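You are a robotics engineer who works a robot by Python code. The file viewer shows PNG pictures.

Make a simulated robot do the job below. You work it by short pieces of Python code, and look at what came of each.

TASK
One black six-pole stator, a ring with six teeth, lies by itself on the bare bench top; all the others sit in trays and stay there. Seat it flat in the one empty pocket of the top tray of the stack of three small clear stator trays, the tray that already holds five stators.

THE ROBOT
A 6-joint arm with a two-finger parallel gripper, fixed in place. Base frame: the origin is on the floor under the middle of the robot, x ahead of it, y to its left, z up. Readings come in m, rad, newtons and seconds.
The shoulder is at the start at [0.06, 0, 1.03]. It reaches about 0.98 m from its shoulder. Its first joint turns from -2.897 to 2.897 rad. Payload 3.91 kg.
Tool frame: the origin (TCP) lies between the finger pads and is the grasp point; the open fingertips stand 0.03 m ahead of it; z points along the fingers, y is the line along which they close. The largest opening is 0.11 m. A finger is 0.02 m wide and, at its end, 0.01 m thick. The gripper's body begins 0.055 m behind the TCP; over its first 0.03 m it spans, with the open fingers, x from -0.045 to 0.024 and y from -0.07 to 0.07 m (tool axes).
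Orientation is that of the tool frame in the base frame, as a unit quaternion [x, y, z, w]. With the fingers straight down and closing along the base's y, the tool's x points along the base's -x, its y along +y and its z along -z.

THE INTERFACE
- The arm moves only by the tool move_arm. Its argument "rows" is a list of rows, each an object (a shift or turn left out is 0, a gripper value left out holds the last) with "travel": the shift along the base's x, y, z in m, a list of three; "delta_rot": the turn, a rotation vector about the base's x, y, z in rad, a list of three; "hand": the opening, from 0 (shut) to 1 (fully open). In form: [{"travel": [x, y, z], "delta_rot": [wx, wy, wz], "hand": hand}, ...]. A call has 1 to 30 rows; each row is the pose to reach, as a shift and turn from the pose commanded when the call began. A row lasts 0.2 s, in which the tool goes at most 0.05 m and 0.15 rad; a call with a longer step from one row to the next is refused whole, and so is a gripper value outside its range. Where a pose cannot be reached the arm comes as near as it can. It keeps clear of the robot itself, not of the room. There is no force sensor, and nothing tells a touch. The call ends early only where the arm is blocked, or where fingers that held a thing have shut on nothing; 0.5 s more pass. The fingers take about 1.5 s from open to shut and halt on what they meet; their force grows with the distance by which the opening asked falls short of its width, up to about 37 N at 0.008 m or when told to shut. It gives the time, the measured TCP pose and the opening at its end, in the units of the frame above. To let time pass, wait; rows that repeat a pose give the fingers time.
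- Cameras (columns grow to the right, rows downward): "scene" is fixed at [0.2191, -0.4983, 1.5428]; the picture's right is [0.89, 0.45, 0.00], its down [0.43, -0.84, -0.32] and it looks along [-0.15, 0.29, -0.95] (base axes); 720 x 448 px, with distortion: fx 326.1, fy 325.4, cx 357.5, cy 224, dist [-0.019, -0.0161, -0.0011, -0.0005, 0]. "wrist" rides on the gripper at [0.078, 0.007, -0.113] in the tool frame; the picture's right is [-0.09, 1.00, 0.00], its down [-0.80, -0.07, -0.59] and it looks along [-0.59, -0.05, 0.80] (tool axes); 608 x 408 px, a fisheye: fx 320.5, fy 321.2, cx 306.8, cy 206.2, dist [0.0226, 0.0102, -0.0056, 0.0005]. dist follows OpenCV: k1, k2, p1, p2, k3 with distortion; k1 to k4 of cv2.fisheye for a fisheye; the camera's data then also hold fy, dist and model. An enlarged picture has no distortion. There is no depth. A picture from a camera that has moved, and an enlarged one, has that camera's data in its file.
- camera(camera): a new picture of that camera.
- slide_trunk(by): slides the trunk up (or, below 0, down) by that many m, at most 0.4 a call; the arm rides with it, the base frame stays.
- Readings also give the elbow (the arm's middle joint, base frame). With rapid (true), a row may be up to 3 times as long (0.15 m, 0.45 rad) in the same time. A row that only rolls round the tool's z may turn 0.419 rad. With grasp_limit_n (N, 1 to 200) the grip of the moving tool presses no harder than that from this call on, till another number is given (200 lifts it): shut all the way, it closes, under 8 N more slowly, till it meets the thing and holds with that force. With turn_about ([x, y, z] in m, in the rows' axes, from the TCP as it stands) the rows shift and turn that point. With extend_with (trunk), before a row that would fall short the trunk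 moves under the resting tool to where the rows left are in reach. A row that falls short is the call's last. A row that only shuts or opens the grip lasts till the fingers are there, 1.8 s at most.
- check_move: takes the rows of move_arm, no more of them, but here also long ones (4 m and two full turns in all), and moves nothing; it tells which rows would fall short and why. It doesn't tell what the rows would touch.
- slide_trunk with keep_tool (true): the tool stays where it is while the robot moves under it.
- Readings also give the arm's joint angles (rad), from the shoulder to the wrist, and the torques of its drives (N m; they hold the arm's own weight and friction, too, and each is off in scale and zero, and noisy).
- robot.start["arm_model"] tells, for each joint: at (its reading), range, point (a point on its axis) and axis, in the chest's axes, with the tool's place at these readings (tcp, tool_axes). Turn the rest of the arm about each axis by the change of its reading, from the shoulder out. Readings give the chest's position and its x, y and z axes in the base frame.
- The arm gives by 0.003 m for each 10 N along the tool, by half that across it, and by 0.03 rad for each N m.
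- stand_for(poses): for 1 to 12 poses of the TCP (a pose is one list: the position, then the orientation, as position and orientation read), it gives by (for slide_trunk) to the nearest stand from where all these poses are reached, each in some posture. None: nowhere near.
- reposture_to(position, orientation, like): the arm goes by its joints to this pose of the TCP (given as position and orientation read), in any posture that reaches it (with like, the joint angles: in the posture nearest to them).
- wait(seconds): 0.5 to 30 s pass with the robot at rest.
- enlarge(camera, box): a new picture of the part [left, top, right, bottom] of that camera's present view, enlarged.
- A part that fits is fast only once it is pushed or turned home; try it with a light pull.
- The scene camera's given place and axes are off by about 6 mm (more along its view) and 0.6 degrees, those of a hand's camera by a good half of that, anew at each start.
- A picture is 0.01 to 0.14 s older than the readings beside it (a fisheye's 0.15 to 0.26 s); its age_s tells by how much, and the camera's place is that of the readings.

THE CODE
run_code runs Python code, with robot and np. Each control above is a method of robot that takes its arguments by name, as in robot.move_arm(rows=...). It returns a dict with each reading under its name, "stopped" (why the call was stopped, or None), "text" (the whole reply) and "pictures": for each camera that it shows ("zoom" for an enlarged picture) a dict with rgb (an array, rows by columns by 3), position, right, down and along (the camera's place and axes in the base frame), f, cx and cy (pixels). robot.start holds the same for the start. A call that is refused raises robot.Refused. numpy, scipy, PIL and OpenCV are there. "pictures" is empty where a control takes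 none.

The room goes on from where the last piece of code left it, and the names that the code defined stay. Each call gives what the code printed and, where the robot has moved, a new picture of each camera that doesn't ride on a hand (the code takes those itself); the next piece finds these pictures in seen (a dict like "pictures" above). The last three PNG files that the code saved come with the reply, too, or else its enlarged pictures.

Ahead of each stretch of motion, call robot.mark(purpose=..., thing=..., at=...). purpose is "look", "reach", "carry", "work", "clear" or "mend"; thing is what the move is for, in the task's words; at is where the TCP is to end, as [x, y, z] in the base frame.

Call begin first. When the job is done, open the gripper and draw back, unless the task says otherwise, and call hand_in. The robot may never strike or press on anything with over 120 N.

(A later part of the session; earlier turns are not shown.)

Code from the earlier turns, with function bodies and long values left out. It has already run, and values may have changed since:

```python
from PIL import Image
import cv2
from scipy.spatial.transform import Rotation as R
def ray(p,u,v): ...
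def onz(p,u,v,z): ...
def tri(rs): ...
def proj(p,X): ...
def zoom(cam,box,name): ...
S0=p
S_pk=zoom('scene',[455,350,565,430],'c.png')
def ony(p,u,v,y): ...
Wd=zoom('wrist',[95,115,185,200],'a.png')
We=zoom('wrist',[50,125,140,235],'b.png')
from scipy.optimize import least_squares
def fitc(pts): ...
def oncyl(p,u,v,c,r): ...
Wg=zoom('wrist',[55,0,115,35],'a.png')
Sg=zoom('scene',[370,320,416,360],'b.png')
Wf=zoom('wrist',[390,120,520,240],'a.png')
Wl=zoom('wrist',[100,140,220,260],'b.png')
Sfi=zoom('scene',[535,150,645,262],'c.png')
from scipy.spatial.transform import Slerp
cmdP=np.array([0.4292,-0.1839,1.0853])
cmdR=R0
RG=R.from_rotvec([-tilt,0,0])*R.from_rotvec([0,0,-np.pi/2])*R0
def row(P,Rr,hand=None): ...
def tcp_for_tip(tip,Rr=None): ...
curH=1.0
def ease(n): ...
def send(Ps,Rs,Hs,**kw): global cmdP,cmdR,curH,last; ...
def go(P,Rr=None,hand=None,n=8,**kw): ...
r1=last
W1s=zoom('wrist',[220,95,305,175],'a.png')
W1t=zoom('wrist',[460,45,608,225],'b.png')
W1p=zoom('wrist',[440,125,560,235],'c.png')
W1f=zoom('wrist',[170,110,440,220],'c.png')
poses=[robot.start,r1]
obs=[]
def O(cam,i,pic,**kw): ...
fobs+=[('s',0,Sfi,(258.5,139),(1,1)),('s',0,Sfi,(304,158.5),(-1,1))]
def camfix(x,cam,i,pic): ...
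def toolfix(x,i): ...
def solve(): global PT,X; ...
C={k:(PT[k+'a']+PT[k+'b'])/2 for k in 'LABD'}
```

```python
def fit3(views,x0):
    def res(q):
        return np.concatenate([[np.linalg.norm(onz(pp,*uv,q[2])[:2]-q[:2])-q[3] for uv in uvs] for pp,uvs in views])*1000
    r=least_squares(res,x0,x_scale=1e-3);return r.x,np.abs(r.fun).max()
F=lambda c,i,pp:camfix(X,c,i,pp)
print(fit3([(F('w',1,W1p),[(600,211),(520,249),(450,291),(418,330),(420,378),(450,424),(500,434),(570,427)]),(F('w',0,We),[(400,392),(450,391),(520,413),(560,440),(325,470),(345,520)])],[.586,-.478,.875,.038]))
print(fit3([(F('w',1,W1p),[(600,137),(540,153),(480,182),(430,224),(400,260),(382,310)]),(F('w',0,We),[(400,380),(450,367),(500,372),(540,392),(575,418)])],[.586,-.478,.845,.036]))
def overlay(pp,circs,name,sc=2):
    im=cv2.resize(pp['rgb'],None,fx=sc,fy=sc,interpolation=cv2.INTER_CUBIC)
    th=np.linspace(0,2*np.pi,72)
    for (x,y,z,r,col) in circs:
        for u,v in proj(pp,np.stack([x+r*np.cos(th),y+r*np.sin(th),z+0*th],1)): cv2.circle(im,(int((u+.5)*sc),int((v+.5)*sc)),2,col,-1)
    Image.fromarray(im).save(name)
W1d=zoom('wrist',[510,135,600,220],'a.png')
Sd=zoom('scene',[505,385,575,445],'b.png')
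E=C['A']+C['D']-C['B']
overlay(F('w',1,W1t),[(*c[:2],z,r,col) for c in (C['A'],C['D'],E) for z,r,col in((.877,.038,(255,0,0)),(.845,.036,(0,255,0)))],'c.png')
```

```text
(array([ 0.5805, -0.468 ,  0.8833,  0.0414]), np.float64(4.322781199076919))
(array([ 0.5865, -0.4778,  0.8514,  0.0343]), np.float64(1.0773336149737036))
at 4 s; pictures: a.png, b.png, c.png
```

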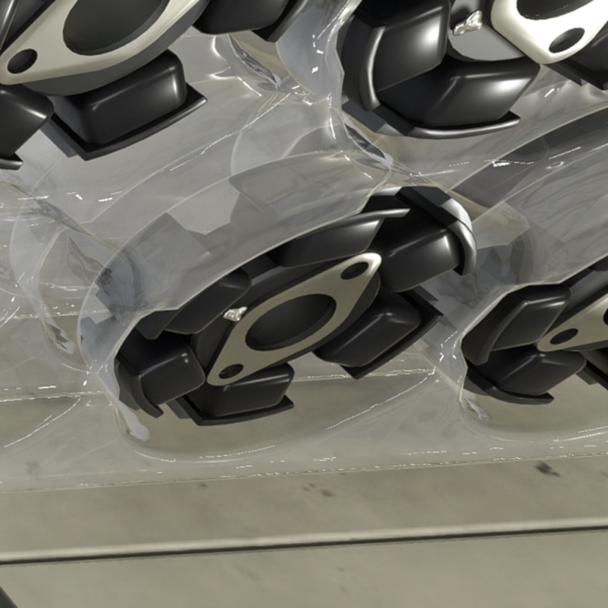

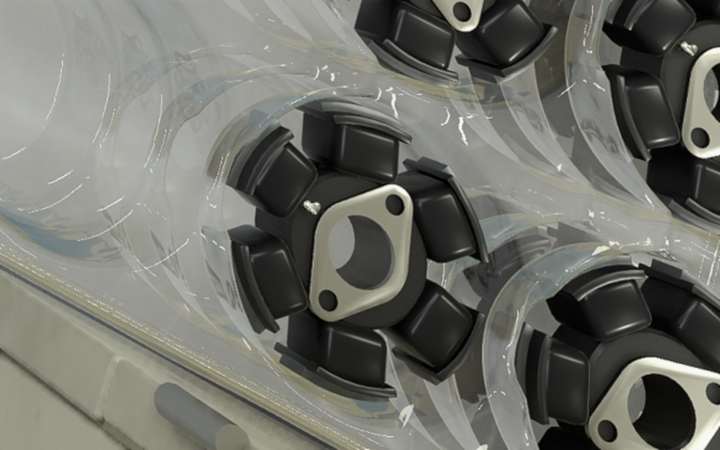

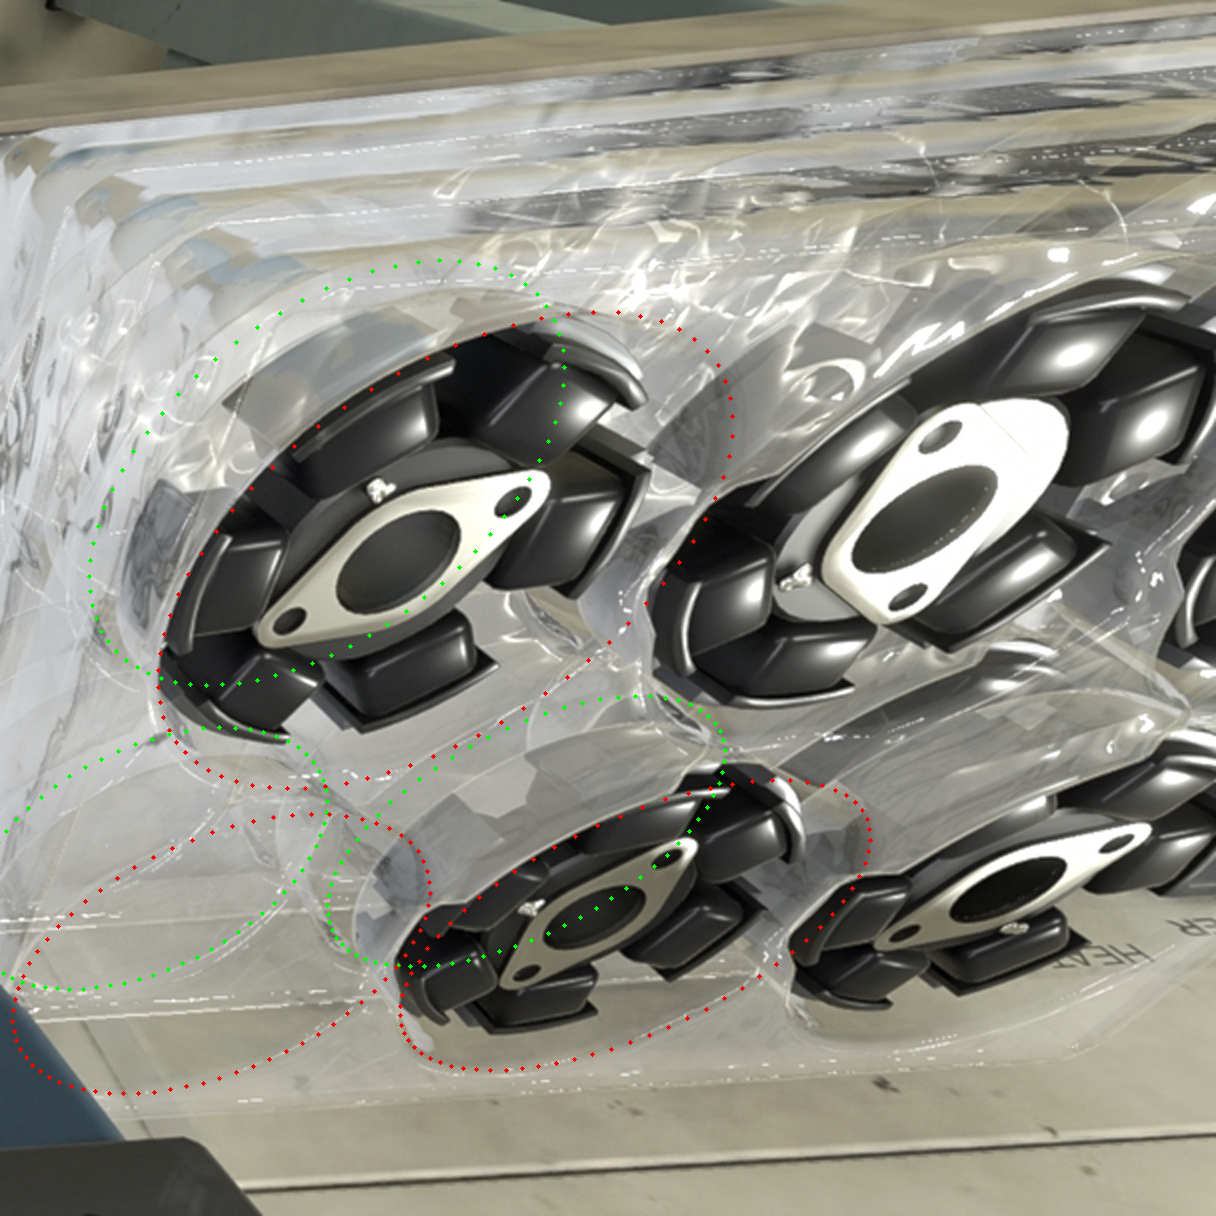

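```python
def bez(ctrl,n,hand=None,Rr=None,**kw):
    from math import comb
    pts=np.array([cmdP]+[np.array(c) for c in ctrl]);m=len(pts)-1;s=ease(n)
    Rr=cmdR if Rr is None else Rr;sl=Slerp([0,1],R.concatenate([cmdR,Rr]))
    Ps=[sum(comb(m,i)*k**i*(1-k)**(m-i)*pts[i] for i in range(m+1)) for k in s]
    return send(Ps,[sl(min(k,1)) for k in s],[None if hand is None else curH+(hand-curH)*k for k in s],**kw)
robot.mark(purpose='reach',thing='lone black six-pole stator',at=tcp_for_tip([0.2887,-0.4694,0.792]).tolist())
bez([tcp_for_tip([0.2887,-0.4694,0.875]),tcp_for_tip([0.2887,-0.4694,0.828])],9)
r2=last;poses.append(r2)
W2=robot.camera(camera='wrist')['pictures']['wrist']
Image.fromarray(W2['rgb']).resize((1216,816),Image.LANCZOS).save('a.png')
u,v=proj(W2,C['L'])[0];print(u,v)
W2s=zoom('wrist',[int(u-82),max(0,int(v-85)),int(u+68),int(v+60)],'b.png')
```

```text
clock: 6.1
position: [0.2894, -0.465, 0.8587]
orientation: [0.704, 0.705, -0.062, 0.061]
grip_width: 0.0931
joint angles: [1.08, 0.572, 0.0, 1.976, -0.194, 0.449, 0.656]
joint torques: [1.01, -15.9, 1.02, -5.94, -0.31, -0.13, 0.13]
elbow: [0.1772, -0.2188, 1.3447]
joints allow a turn about the tool's z of: [2.269, -3.665]
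trunk travel left (down, up): [-0.455, 0.155]
chest position: [-0.0005, -0.0003, 1.0302]
chest axes: [[1.0, -0.0003, 0.0001], [0.0003, 1.0, -0.0002], [-0.0001, 0.0002, 1.0]]
cmd [ 0.2887 -0.4642  0.8575] stopped None
308.89917354749406 131.6112223184793
at 6 s; pictures: scene, a.png, b.png
```

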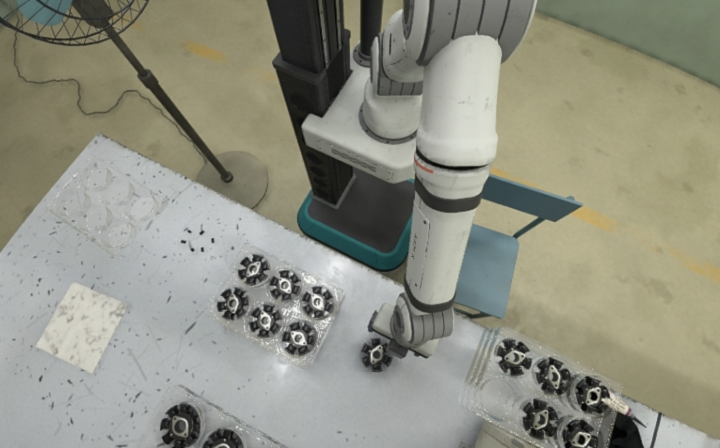

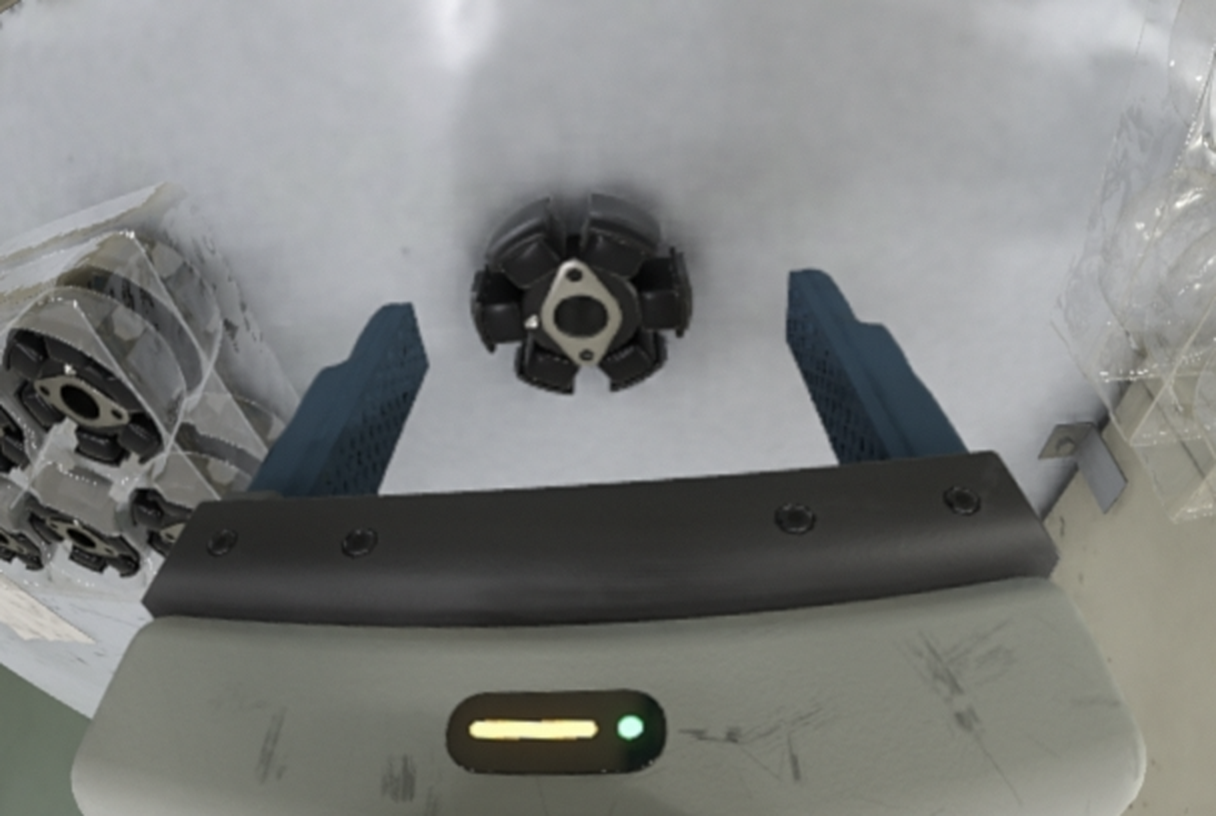

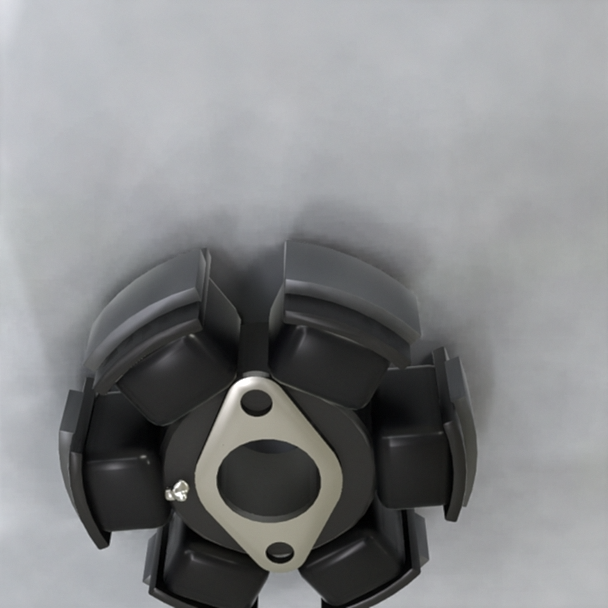

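```python
S2s=zoom('scene',[345,320,415,380],'a.png')
W2s=zoom('wrist',[225,85,360,210],'b.png')
S2=robot.camera(camera='scene')['pictures']['scene']
d=np.abs(S2['rgb'].astype(int)-S0['rgb'].astype(int)).max(2)
Image.fromarray(np.clip(d*3,0,255).astype(np.uint8)).resize((1440,896)).save('c.png')
print(onz(F('s',0,S2),376,355,0.80),onz(W2,290,158,0.80),W2['position'],W2['age_s'])
```

```text
[ 0.2695 -0.5141  0.8   ] [ 0.2756 -0.4877  0.8   ] [ 0.2941 -0.3677  0.9564] 0.206
at 6 s; pictures: a.png, b.png, c.png
```

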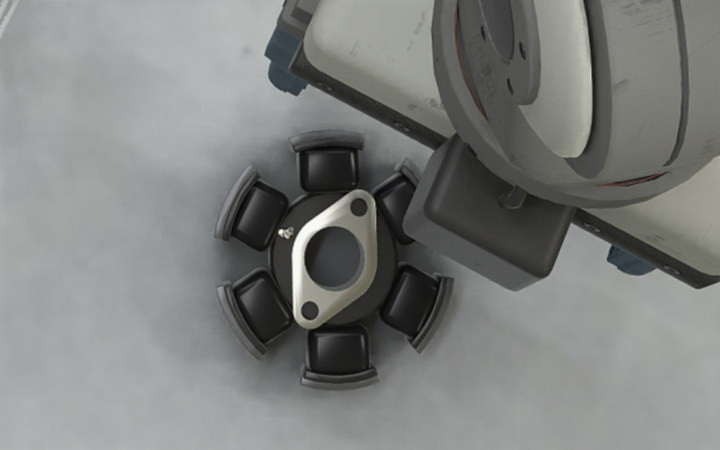

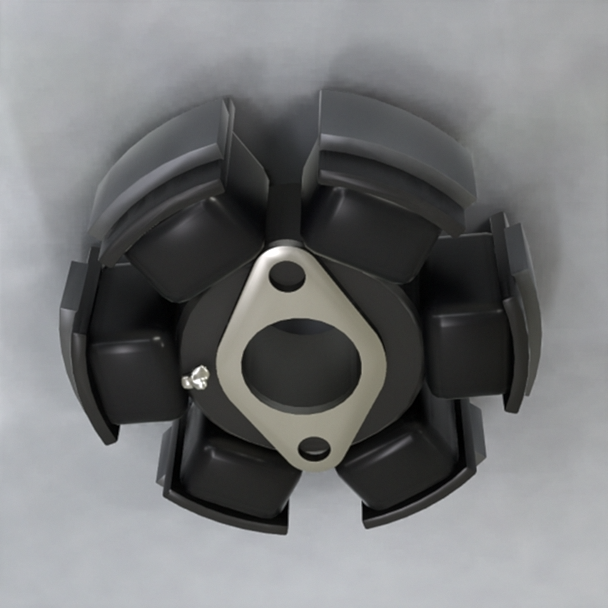

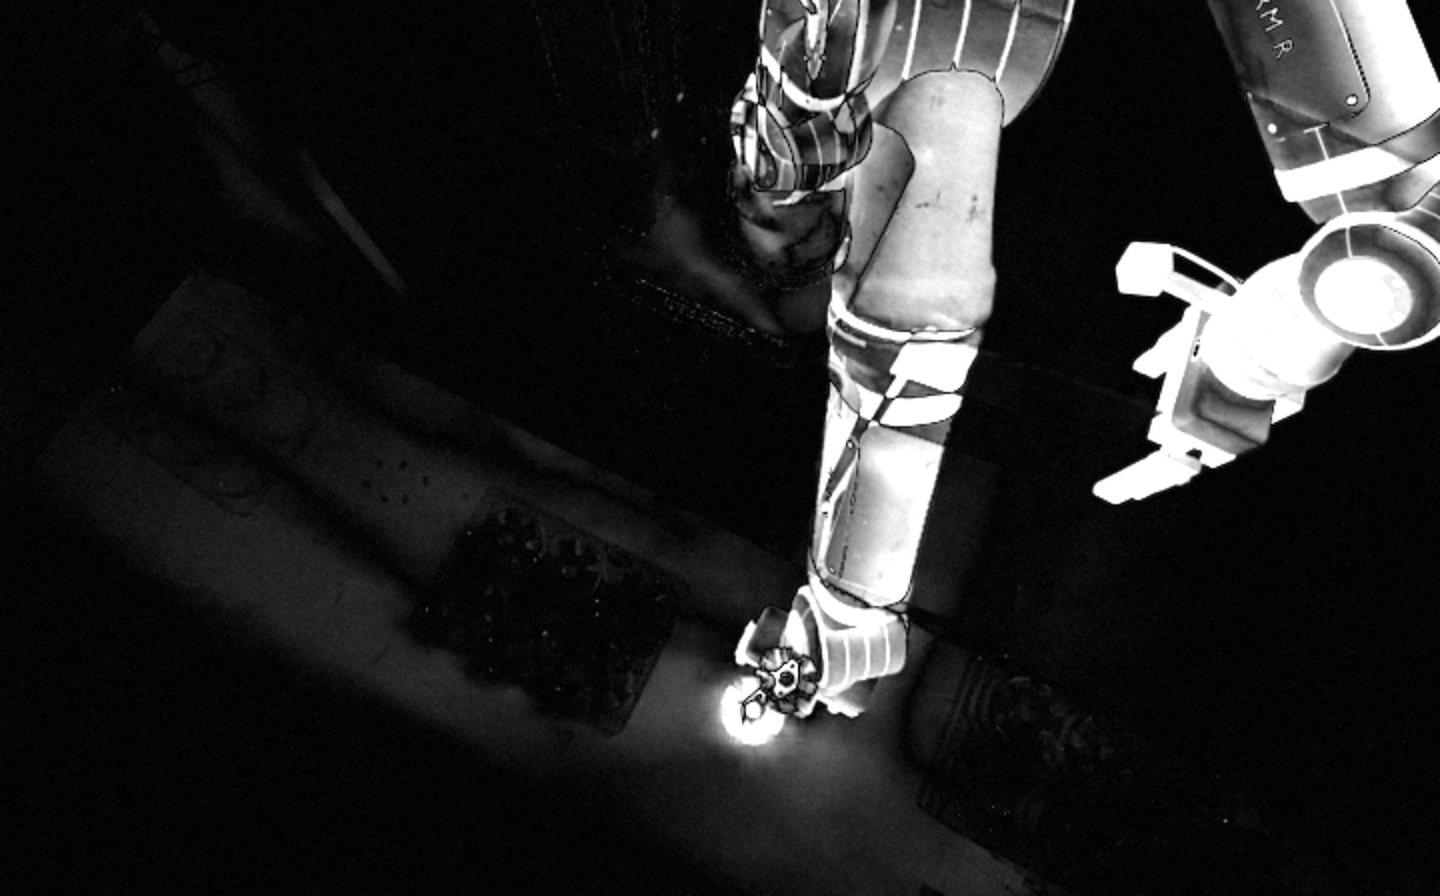

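```python
X=np.concatenate([X[:27],np.zeros(6)])
sa,sb=(358.5,207),(309.5,310);wa,wb=(287.5,276),(314.5,449)
for s_,w_ in((sa,wa),(sb,wb)):print(tri([ray(F('s',0,S2s),*s_),ray(F('w',2,W2s),*w_)]))
for z in (.80,.785,.77):
    a,b=onz(F('s',0,S2s),*sa,z),onz(F('s',0,S2s),*sb,z);print(z,'scene',(a+b)/2,np.linalg.norm(a-b))
    a,b=onz(F('w',2,W2s),*wa,z),onz(F('w',2,W2s),*wb,z);print(z,'wrist',(a+b)/2,np.linalg.norm(a-b))
r=robot.camera(camera='wrist');print(r['text'])
Image.fromarray(r['pictures']['wrist']['rgb']).resize((1216,816),Image.LANCZOS).save('a.png')
zoom('scene',[300,270,500,410],'b.png')
```

```text
(array([ 0.2744, -0.4977,  0.7662]), [np.float64(0.0013846996589435736), np.float64(0.001384699658943421)])
(array([ 0.2743, -0.53  ,  0.7727]), [np.float64(0.002359862756880279), np.float64(0.002359862756880343)])
0.8 scene [ 0.2703 -0.5128  0.8   ] 0.031057662861011113
0.8 wrist [ 0.2796 -0.4912  0.8   ] 0.031472872932026094
0.785 scene [ 0.2714 -0.5131  0.785 ] 0.03168642248113834
0.785 wrist [ 0.2779 -0.5028  0.785 ] 0.034485857849936324
0.77 scene [ 0.2725 -0.5135  0.77  ] 0.03231518210126558
0.77 wrist [ 0.2762 -0.5144  0.77  ] 0.0374988427678465
taken
at 6 s; pictures: a.png, b.png
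```

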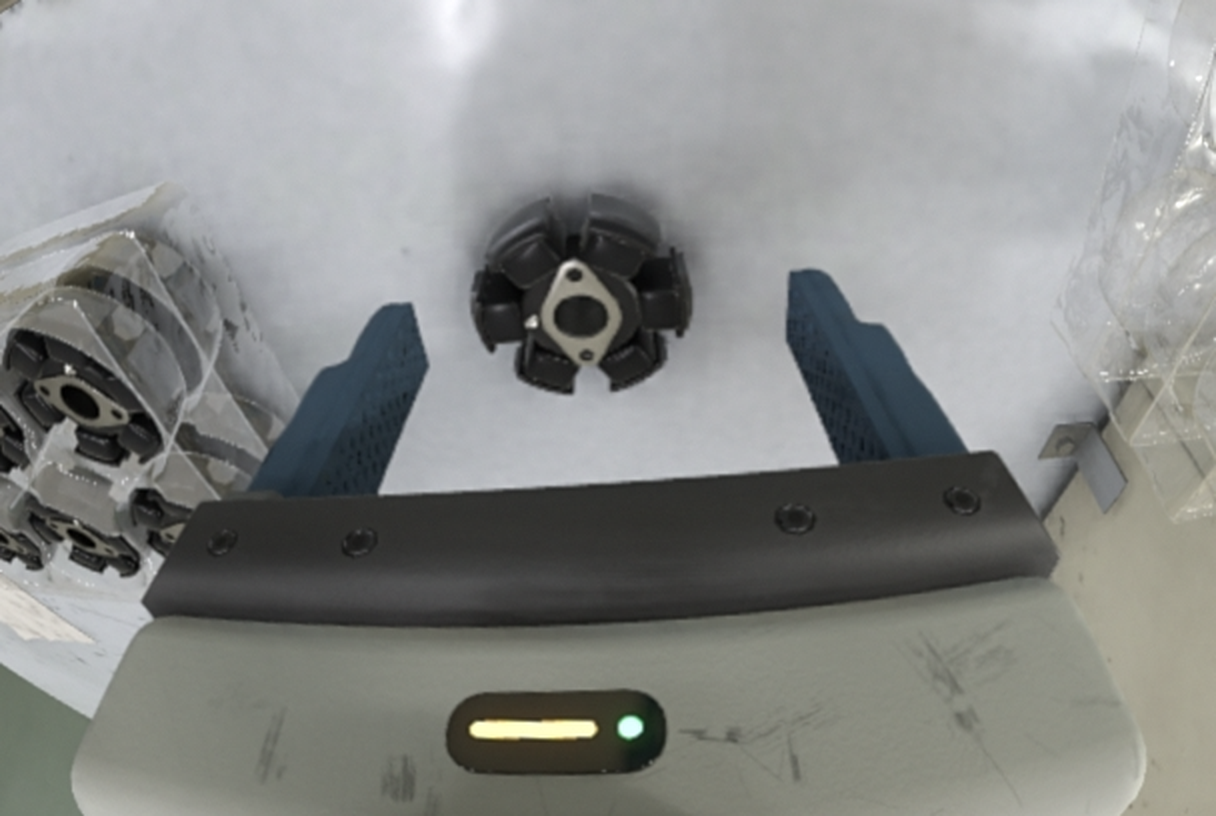

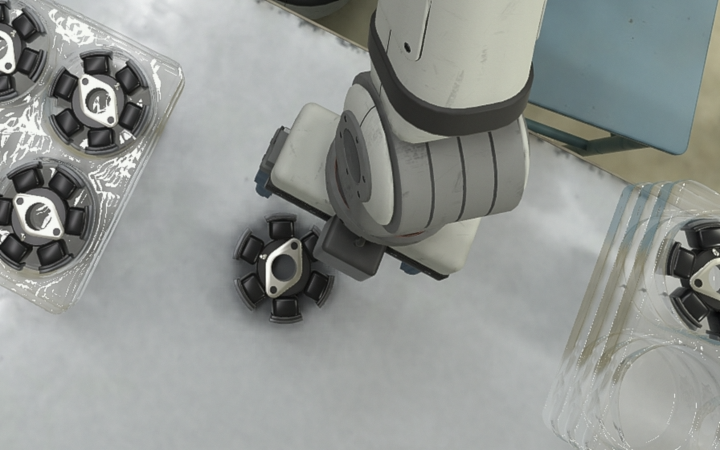

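```python
r3=robot.wait(seconds=1.0);print(r3['text'])
W3=robot.camera(camera='wrist')['pictures']['wrist']
Image.fromarray(W3['rgb']).resize((1216,816),Image.LANCZOS).save('a.png')
S3s=zoom('scene',[335,325,415,390],'b.png')
W3s=zoom('wrist',[215,125,350,245],'c.png')
```

```text
clock: 7.1
position: [0.2897, -0.4655, 0.8584]
orientation: [0.704, 0.705, -0.062, 0.061]
grip_width: 0.0931
joint angles: [1.08, 0.572, 0.0, 1.976, -0.194, 0.449, 0.656]
joint torques: [1.03, -16.44, 0.95, -5.8, -0.23, -0.04, 0.09]
elbow: [0.1772, -0.2188, 1.3447]
trunk travel left (down, up): [-0.455, 0.155]
chest position: [-0.0004, -0.0005, 1.0302]
chest axes: [[1.0, -0.0003, 0.0], [0.0003, 1.0, 0.0], [0.0, 0.0, 1.0]]
at 7 s; pictures: scene, a.png, b.png, c.png
```

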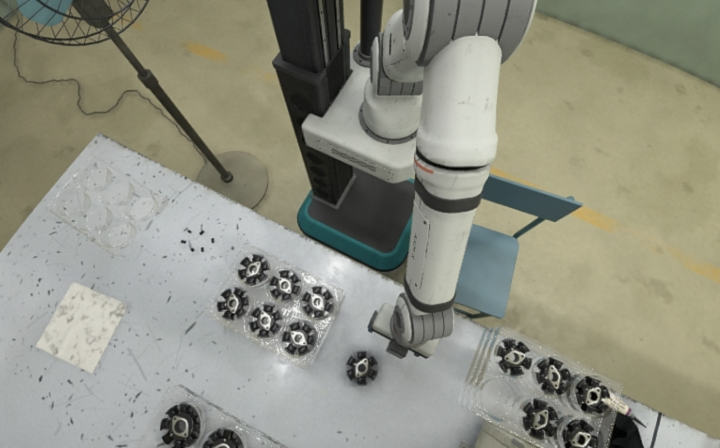

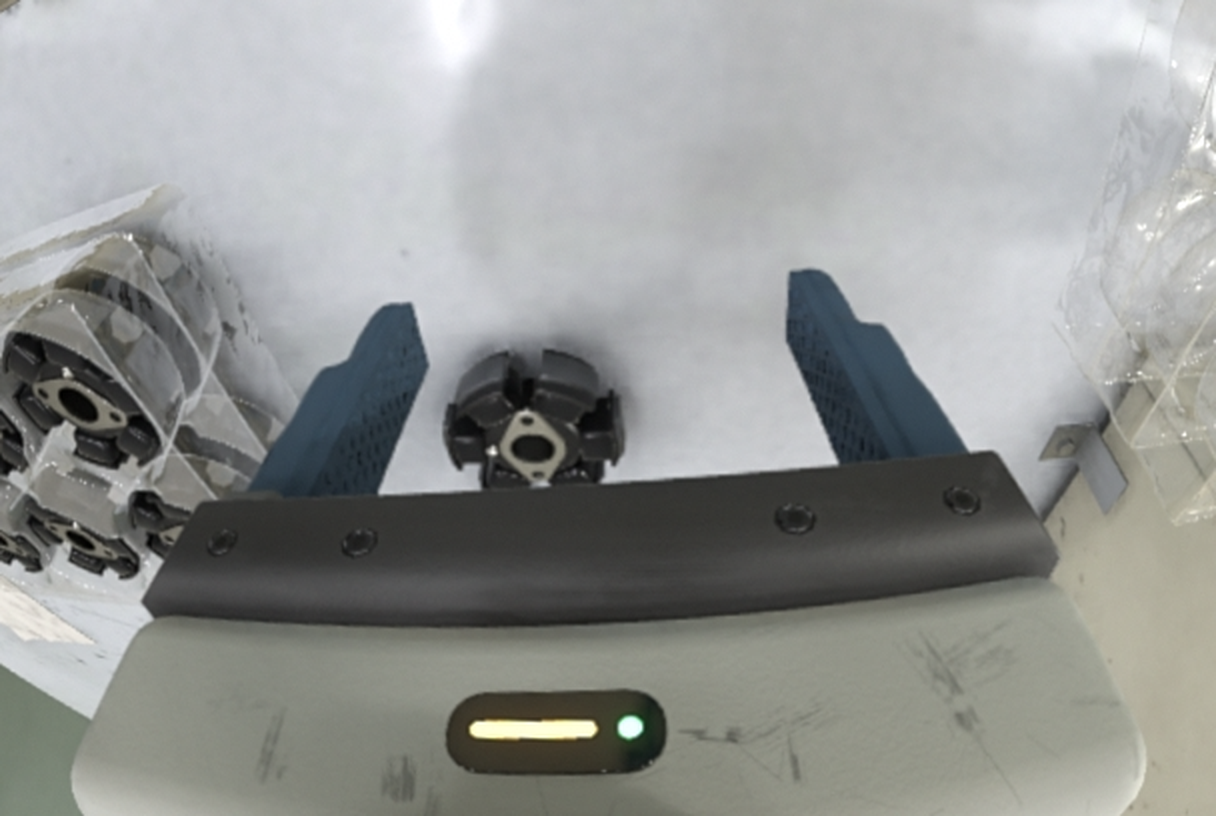

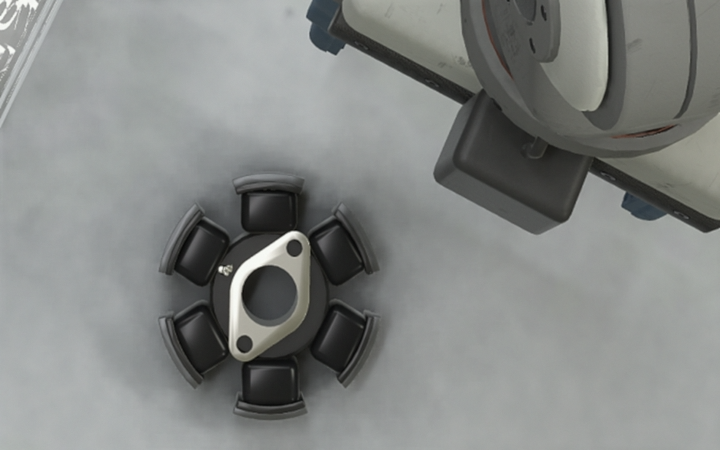

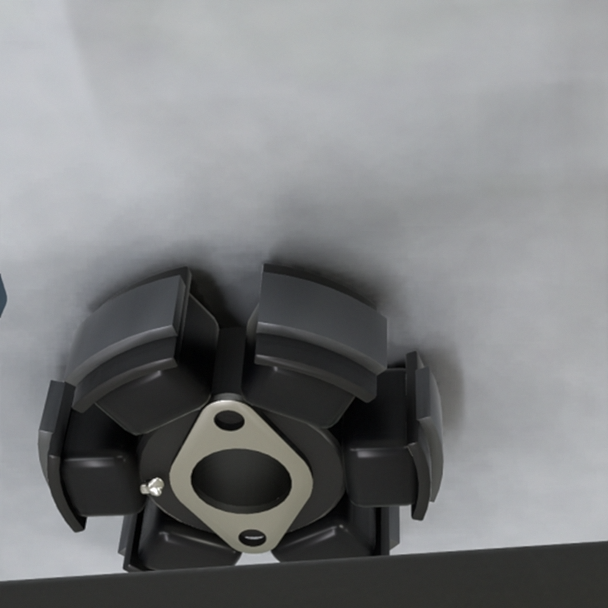

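```python
poses[2]=r3
for s_,w_ in(((294,247.5),(229.5,420.5)),((244.5,343.5),(252.5,538))):print(tri([ray(F('s',0,S3s),*s_),ray(F('w',2,W3s),*w_)]))
O('s',0,S3s,Ma=(294,247.5),Mb=(244.5,343.5));O('w',2,W3s,Ma=(229.5,420.5),Mb=(252.5,538))
solve()
C={k:(PT[k+'a']+PT[k+'b'])/2 for k in 'LMABD'};print(C)
print({k:np.linalg.norm(PT[k+'a']-PT[k+'b']) for k in 'LMABD'})
pp=F('w',2,W3s)
for q,r_ in [((264,264),.034),((258,322),.034),((255,356),.0325),((255,363),.031)]:print(q,oncyl(pp,*q,C['M'],r_))
ps=F('s',0,S3s)
ends=[(233,180),(304,180),(342,205),(380,269),(380,317),(345,388),(307,413),(234,412),(196,388),(159,319),(159,271),(196,205)]
e=np.array([onz(ps,*q,C['M'][2]-.006) for q in ends]);cc,_=fitc(e);print(cc,_)
an=np.degrees(np.arctan2(e[:,1]-cc[1],e[:,0]-cc[0]));print(an,((an+30)%60-30).mean())
```

```text
(array([ 0.255 , -0.5349,  0.8011]), [np.float64(0.00027785773233758706), np.float64(0.0002778577323377337)])
(array([ 0.2536, -0.5658,  0.8014]), [np.float64(0.0002589331417443438), np.float64(0.00025893314174420723)])
max res 4.710158420519103 prior 1.664202088454612
scene [-0.0035  0.002  -0.002   0.0023 -0.0003  0.0014] wrist [-0.0023  0.003   0.0001 -0.0031 -0.0012 -0.0013] fing [-0.0001  0.0012 -0.    ]
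[[-0.0002  0.0002  0.0002  0.0005  0.0006 -0.0008]
 [ 0.0005 -0.0003 -0.0001 -0.0006 -0.0003  0.0006]
 [-0.0002  0.0001 -0.      0.      0.     -0.0001]]
Aa [ 0.4935 -0.4047  0.87  ] [0.001  0.0012 0.002 ]
Ab [ 0.5192 -0.3869  0.8702] [0.0011 0.0012 0.0019]
Ba [ 0.5777 -0.3826  0.8708] [0.0015 0.0012 0.002 ]
Bb [ 0.5939 -0.4094  0.8705] [0.0016 0.0013 0.0021]
Da [ 0.5907 -0.4629  0.8699] [0.0016 0.0016 0.0021]
Db [ 0.5815 -0.4926  0.8703] [0.0014 0.0017 0.002 ]
La [ 0.289  -0.4538  0.8003] [0.0007 0.0016 0.0026]
Lb [ 0.2889 -0.4849  0.8004] [0.0007 0.0018 0.0025]
Ma [ 0.2552 -0.5348  0.8012] [0.0008 0.0021 0.0024]
Mb [ 0.2538 -0.5657  0.8015] [0.0009 0.0023 0.0023]
{'L': array([ 0.2889, -0.4694,  0.8004]), 'M': array([ 0.2545, -0.5503,  0.8014]), 'A': array([ 0.5063, -0.3958,  0.8701]), 'B': array([ 0.5858, -0.396 ,  0.8707]), 'D': array([ 0.5861, -0.4778,  0.8701])}
{'L': np.float64(0.03112762273072177), 'M': np.float64(0.03099436693693937), 'A': np.float64(0.031219453245991322), 'B': np.float64(0.03134300369150836), 'D': np.float64(0.031046686449029953)}
(264, 264) [ 0.2627 -0.5173  0.7831]
(258, 322) [ 0.2625 -0.5172  0.797 ]
(255, 356) [ 0.2622 -0.5187  0.8031]
(255, 363) [ 0.262  -0.5202  0.8031]
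[ 0.2547 -0.5505  0.0347] 0.0003661804935075827
[ 136.0098   98.7094   75.5431   39.0526   16.4963  -21.7599  -44.2002
  -81.5097 -103.8059 -141.5696 -164.0791  158.7278] -2.6987873058631755
at 7 s; pictures: none, as the robot has not moved
```

```python
RG2=R.from_rotvec([0,0,np.radians(-2.7)])*RG
bias=np.array([0.0006,-0.001,0.0003])
M=C['M'];tg=lambda t:tcp_for_tip(t,RG2)-bias
robot.mark(purpose='reach',thing='lone black six-pole stator',at=tg([M[0],M[1],0.7925]).tolist())
r4=bez([tg([M[0],M[1]+.02,.83]),tg([M[0],M[1],.83]),tg([M[0],M[1],.7925])],10,hand=0.80,Rr=RG2)
poses.append(r4)
W4=robot.camera(camera='wrist')['pictures']['wrist']
W4f=zoom('wrist',[185,70,425,230],'a.png')
W4s=zoom('wrist',[225,90,385,235],'b.png')
S4=zoom('scene',[325,325,415,400],'c.png')
```

```text
clock: 9.7
position: [0.2545, -0.5439, 0.8208]
orientation: [0.721, 0.688, -0.061, 0.06]
grip_width: 0.087
joint angles: [1.204, 0.738, 0.0, 1.773, -0.147, 0.476, 0.541]
joint torques: [1.18, -19.35, 0.96, -5.75, -0.15, -0.08, 0.04]
elbow: [0.1662, -0.2768, 1.3014]
joints allow a turn about the tool's z of: [2.443, -3.491]
trunk travel left (down, up): [-0.455, 0.155]
chest position: [-0.0004, -0.0006, 1.0302]
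chest axes: [[1.0, -0.0002, 0.0], [0.0002, 1.0, 0.0001], [0.0, -0.0001, 1.0]]
cmd [ 0.2541 -0.544   0.8217] stopped None
at 10 s; pictures: scene, a.png, b.png, c.png
```

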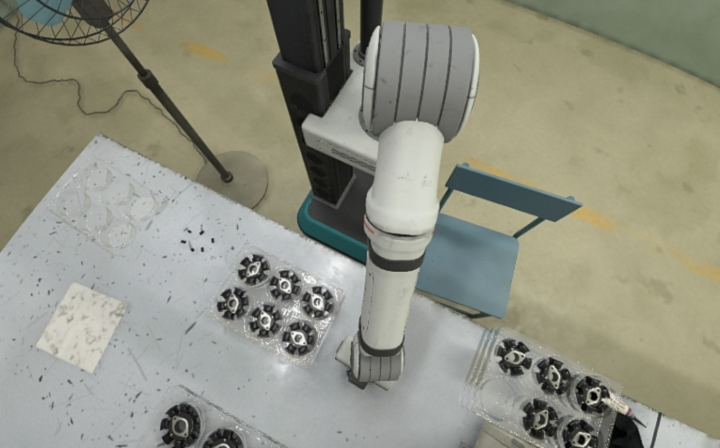

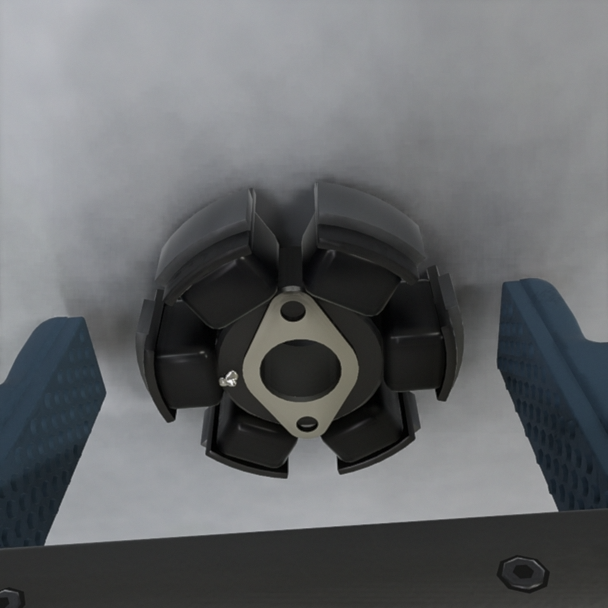

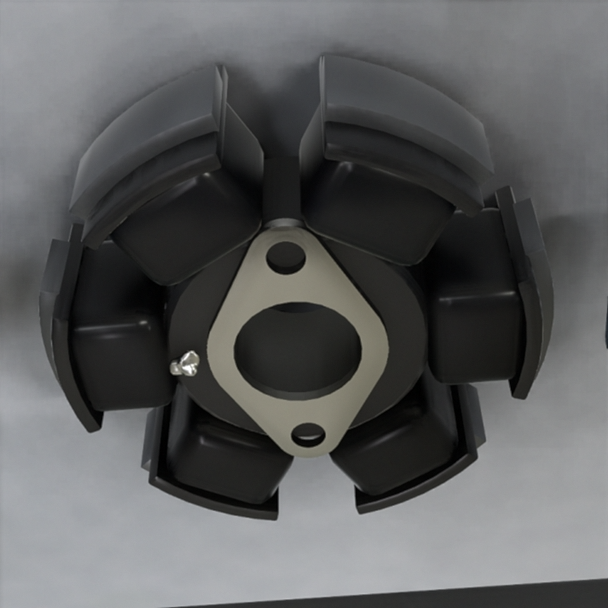

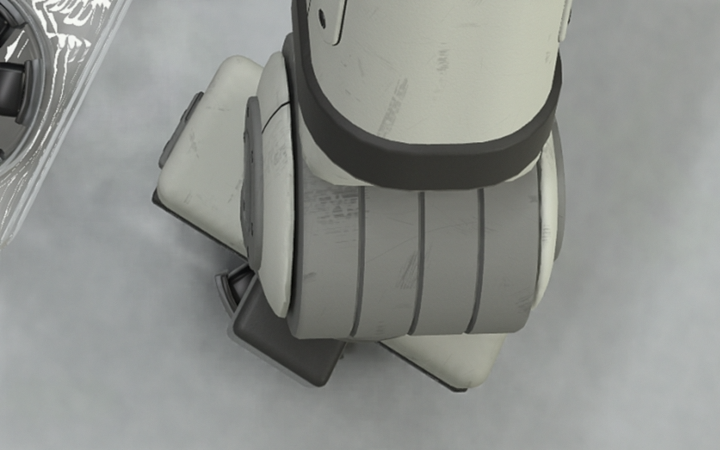

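```python
O('w',3,W4s,Ma=(285.5,257.5),Mb=(308.5,435.5))
fobs+=[('w',3,W4f,(503,282),(1,1)),('w',3,W4f,(497,364),(-1,1)),('w',3,W4f,(83,317),(1,-1)),('w',3,W4f,(106,394),(-1,-1))]
solve()
C={k:(PT[k+'a']+PT[k+'b'])/2 for k in 'LMABD'};print(C)
P,Rt=toolfix(X,3);tip=P+Rt.apply([0,0,.03]);print('tip',tip,'M-tip',C['M']-tip)
print({k:np.linalg.norm(PT[k+'a']-PT[k+'b']) for k in 'LMABD'})
pp=F('w',3,W4s)
for q,r_ in [((324,55),.0345),((324,122),.0345),((324,152),.0325),((324,159),.031)]:print(q,oncyl(pp,*q,C['M'],r_))
```

```text
max res 4.72055976507797 prior 1.62099043669437
scene [-0.0035  0.0025 -0.0037  0.0029 -0.0013  0.0012] wrist [-0.0025  0.0029 -0.0001 -0.0037 -0.0006 -0.0019] fing [-0.0001  0.0011 -0.    ]
[[-0.0002  0.0001  0.0001  0.0005  0.0004 -0.0008]
 [ 0.0006 -0.     -0.     -0.0005 -0.0002  0.0008]
 [ 0.0001  0.0003 -0.0004  0.0002 -0.0001  0.    ]
 [-0.0004 -0.0004  0.0004 -0.0001  0.     -0.    ]]
Aa [ 0.4934 -0.4041  0.8707] [0.0009 0.001  0.0018]
Ab [ 0.519  -0.3863  0.8708] [0.001  0.001  0.0018]
Ba [ 0.5774 -0.382   0.8714] [0.0014 0.001  0.0019]
Bb [ 0.5935 -0.4088  0.8712] [0.0015 0.0011 0.0019]
Da [ 0.5903 -0.4621  0.8706] [0.0014 0.0013 0.0019]
Db [ 0.5812 -0.4917  0.8709] [0.0013 0.0014 0.0019]
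La [ 0.2894 -0.453   0.8016] [0.0006 0.0013 0.0022]
Lb [ 0.2894 -0.484   0.8016] [0.0006 0.0014 0.0022]
Ma [ 0.2558 -0.5337  0.8018] [0.0006 0.0016 0.0021]
Mb [ 0.2544 -0.5645  0.802 ] [0.0006 0.0019 0.002 ]
{'L': array([ 0.2894, -0.4685,  0.8016]), 'M': array([ 0.2551, -0.5491,  0.8019]), 'A': array([ 0.5062, -0.3952,  0.8708]), 'B': array([ 0.5854, -0.3954,  0.8713]), 'D': array([ 0.5858, -0.4769,  0.8708])}
tip [ 0.2539 -0.5494  0.7916] M-tip [0.0012 0.0003 0.0103]
{'L': np.float64(0.0310190936920859), 'M': np.float64(0.030889456228340207), 'A': np.float64(0.03115378588388205), 'B': np.float64(0.031247585530004753), 'D': np.float64(0.03094533528139199)}
(324, 55) [ 0.2633 -0.5156  0.7871]
(324, 122) [ 0.2629 -0.5155  0.8029]
(324, 152) [ 0.2625 -0.5174  0.8058]
(324, 159) [ 0.2624 -0.5189  0.8048]
at 10 s; pictures: none, as the robot has not moved
```

```python
r5=send([cmdP],[cmdR],[0.0],grasp_limit_n=30)
W5f=zoom('wrist',[185,70,425,230],'a.png')
W5s=zoom('wrist',[225,90,385,235],'b.png')
```

```text
clock: 11.0
position: [0.2539, -0.5452, 0.8214]
orientation: [0.723, 0.686, -0.061, 0.059]
grip_width: 0.0693
joint angles: [1.204, 0.738, 0.0, 1.773, -0.147, 0.478, 0.541]
joint torques: [0.98, -19.03, 1.05, -5.75, -0.3, -0.18, 0.15]
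elbow: [0.1649, -0.2777, 1.2997]
joints allow a turn about the tool's z of: [2.443, -3.491]
trunk travel left (down, up): [-0.455, 0.155]
chest position: [-0.0004, -0.0005, 1.0302]
chest axes: [[1.0, -0.0002, 0.0], [0.0002, 1.0, 0.0], [0.0, 0.0, 1.0]]
cmd [ 0.2541 -0.544   0.8217] stopped None
at 11 s; pictures: scene, a.png, b.png
```

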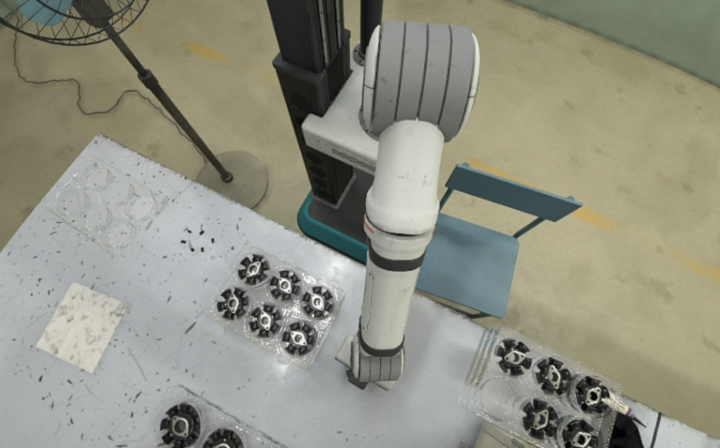

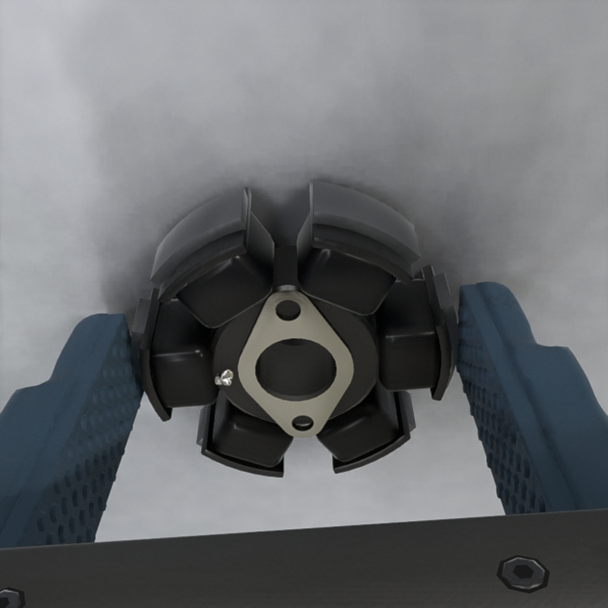

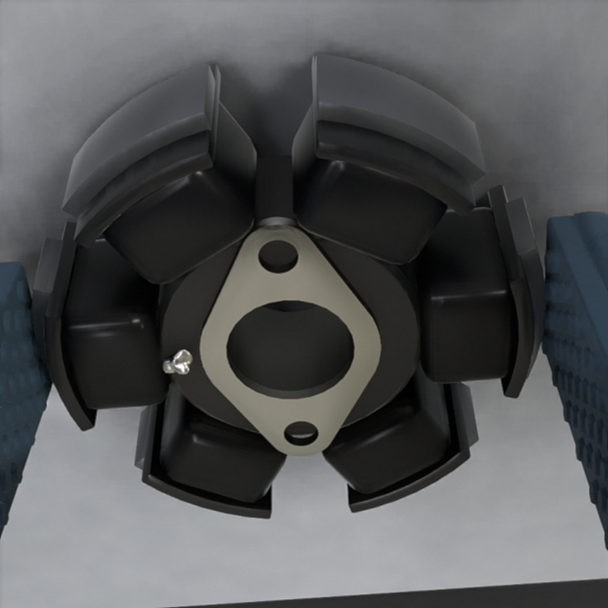

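```python
E=C['A']+C['D']-C['B']
robot.mark(purpose='carry',thing='stator to the empty pocket of the top tray',at=tcp_for_tip([E[0],E[1],0.879]).tolist())
r6=bez([tg([M[0],M[1],.88]),tcp_for_tip([0.31,-0.485,0.925]),tcp_for_tip([0.415,E[1],0.922])],14,Rr=RG)
poses.append(r6)
W6=robot.camera(camera='wrist')['pictures']['wrist']
Image.fromarray(W6['rgb']).resize((1216,816),Image.LANCZOS).save('a.png')
W6s=zoom('wrist',[225,90,385,235],'b.png')
W6p=zoom('wrist',[370,20,560,190],'c.png')
```

```text
clock: 14.3
position: [0.416, -0.4719, 0.951]
orientation: [0.706, 0.703, -0.062, 0.06]
grip_width: 0.0692
joint angles: [0.885, 0.565, 0.0, 1.656, -0.157, 0.792, 0.792]
joint torques: [1.43, -18.86, 1.0, -8.55, -0.22, -0.04, 0.05]
elbow: [0.2159, -0.1892, 1.3447]
joints allow a turn about the tool's z of: [2.094, -3.665]
trunk travel left (down, up): [-0.455, 0.155]
chest position: [-0.0002, -0.0006, 1.0302]
chest axes: [[1.0, -0.0001, -0.0002], [0.0001, 1.0, 0.0001], [0.0002, -0.0001, 1.0]]
cmd [ 0.415  -0.4715  0.9515] stopped None
at 14 s; pictures: scene, a.png, b.png, c.png
```

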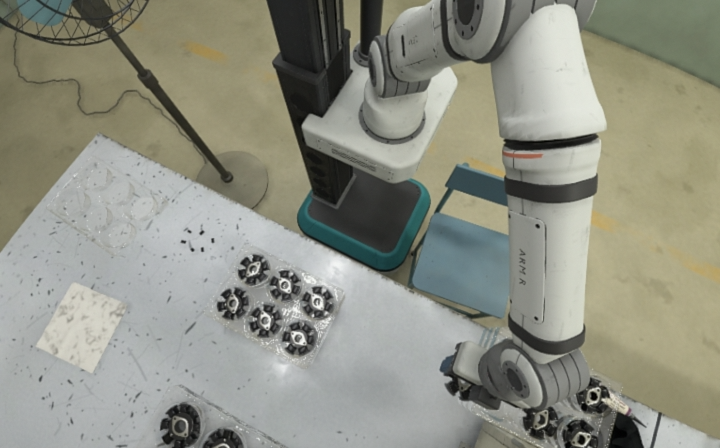

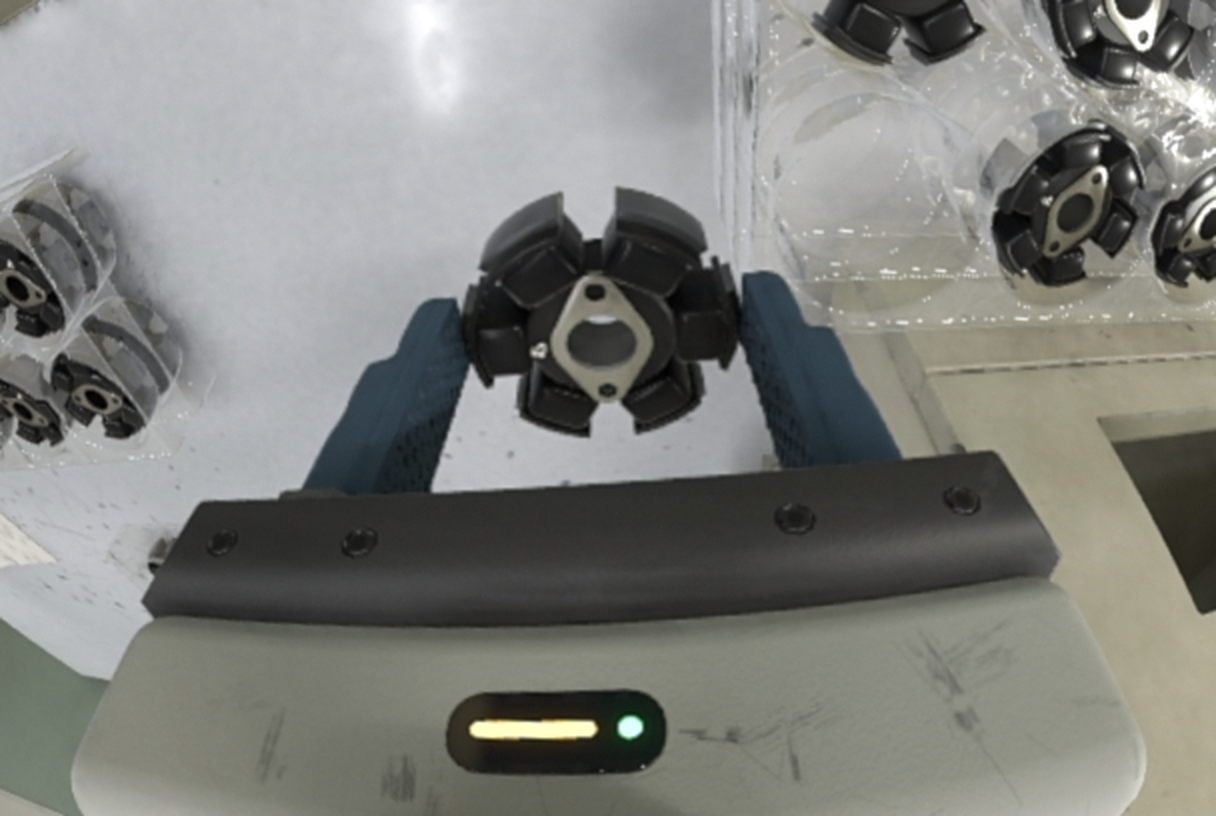

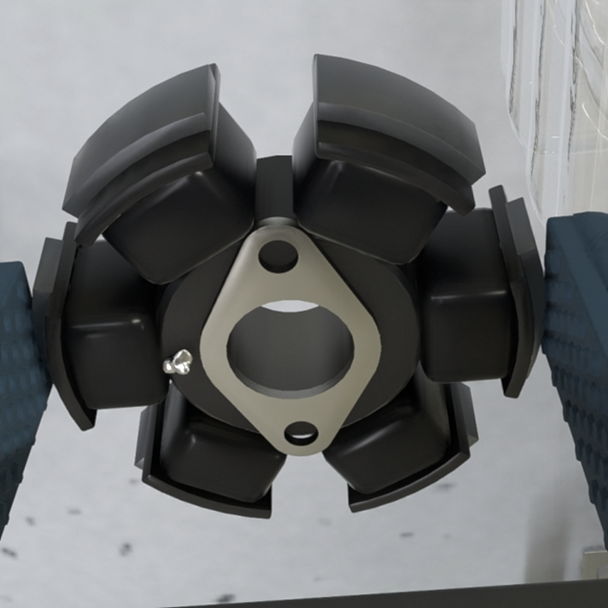

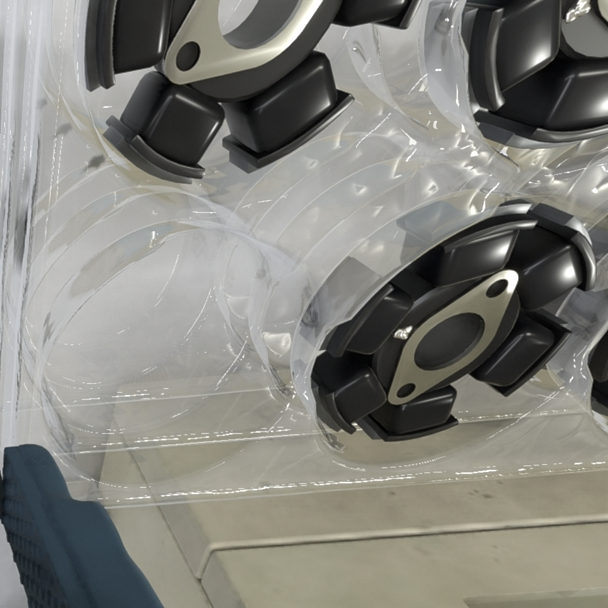

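```python
O('w',4,W6p,Aa=(188,56.5),Da=(497.5,288),Db=(406.5,391))
solve()
C={k:(PT[k+'a']+PT[k+'b'])/2 for k in 'LMABD'};E=C['A']+C['D']-C['B'];print(C,E)
W6e=zoom('wrist',[375,35,505,170],'a.png')
im=W6e['rgb'].astype(float);im=np.clip((im-cv2.GaussianBlur(im,(0,0),12))*5+128,0,255).astype(np.uint8)
Image.fromarray(im).resize((1216,1216),Image.BICUBIC).save('a.png')
overlay(F('w',4,W6e),[(*c[:2],z,r,col) for c in (C['A'],C['D'],E) for z,r,col in((.876,.038,(255,0,0)),(.848,.035,(0,255,0)))],'b.png')
S6=zoom('scene',[420,320,620,448],'c.png')
```

```text
max res 4.765105358631634 prior 1.4152272184570425
scene [-0.0027  0.0025 -0.0042  0.0034 -0.0007  0.0021] wrist [-0.0027  0.0028  0.0003 -0.0041 -0.0004 -0.0022] fing [-0.0002  0.001  -0.    ]
[[-0.0002  0.0002  0.0001  0.0006  0.0004 -0.0005]
 [ 0.0008  0.0005 -0.0001 -0.0002 -0.0002  0.0015]
 [ 0.0002  0.0002 -0.0003  0.0002 -0.0001  0.0001]
 [-0.0002 -0.0003  0.0004 -0.0001  0.     -0.    ]
 [-0.0005 -0.0007  0.0001 -0.0003  0.0001 -0.0009]]
Aa [ 0.4935 -0.4037  0.8703] [0.0007 0.0008 0.0016]
Ab [ 0.5191 -0.3858  0.8706] [0.0008 0.0008 0.0016]
Ba [ 0.5774 -0.3814  0.8712] [0.0012 0.0009 0.0017]
Bb [ 0.5936 -0.4081  0.871 ] [0.0013 0.001  0.0017]
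Da [ 0.5905 -0.4614  0.8703] [0.0012 0.0011 0.0017]
Db [ 0.5813 -0.491   0.8706] [0.0011 0.0012 0.0017]
La [ 0.2897 -0.4526  0.8013] [0.0005 0.0012 0.0021]
Lb [ 0.2897 -0.4836  0.8012] [0.0005 0.0013 0.0021]
Ma [ 0.2561 -0.5333  0.8022] [0.0005 0.0015 0.002 ]
Mb [ 0.2547 -0.564   0.8023] [0.0006 0.0017 0.0019]
{'L': array([ 0.2897, -0.4681,  0.8012]), 'M': array([ 0.2554, -0.5486,  0.8022]), 'A': array([ 0.5063, -0.3948,  0.8705]), 'B': array([ 0.5855, -0.3948,  0.8711]), 'D': array([ 0.5859, -0.4762,  0.8705])} [ 0.5067 -0.4762  0.8698]
at 14 s; pictures: a.png, b.png, c.png
```

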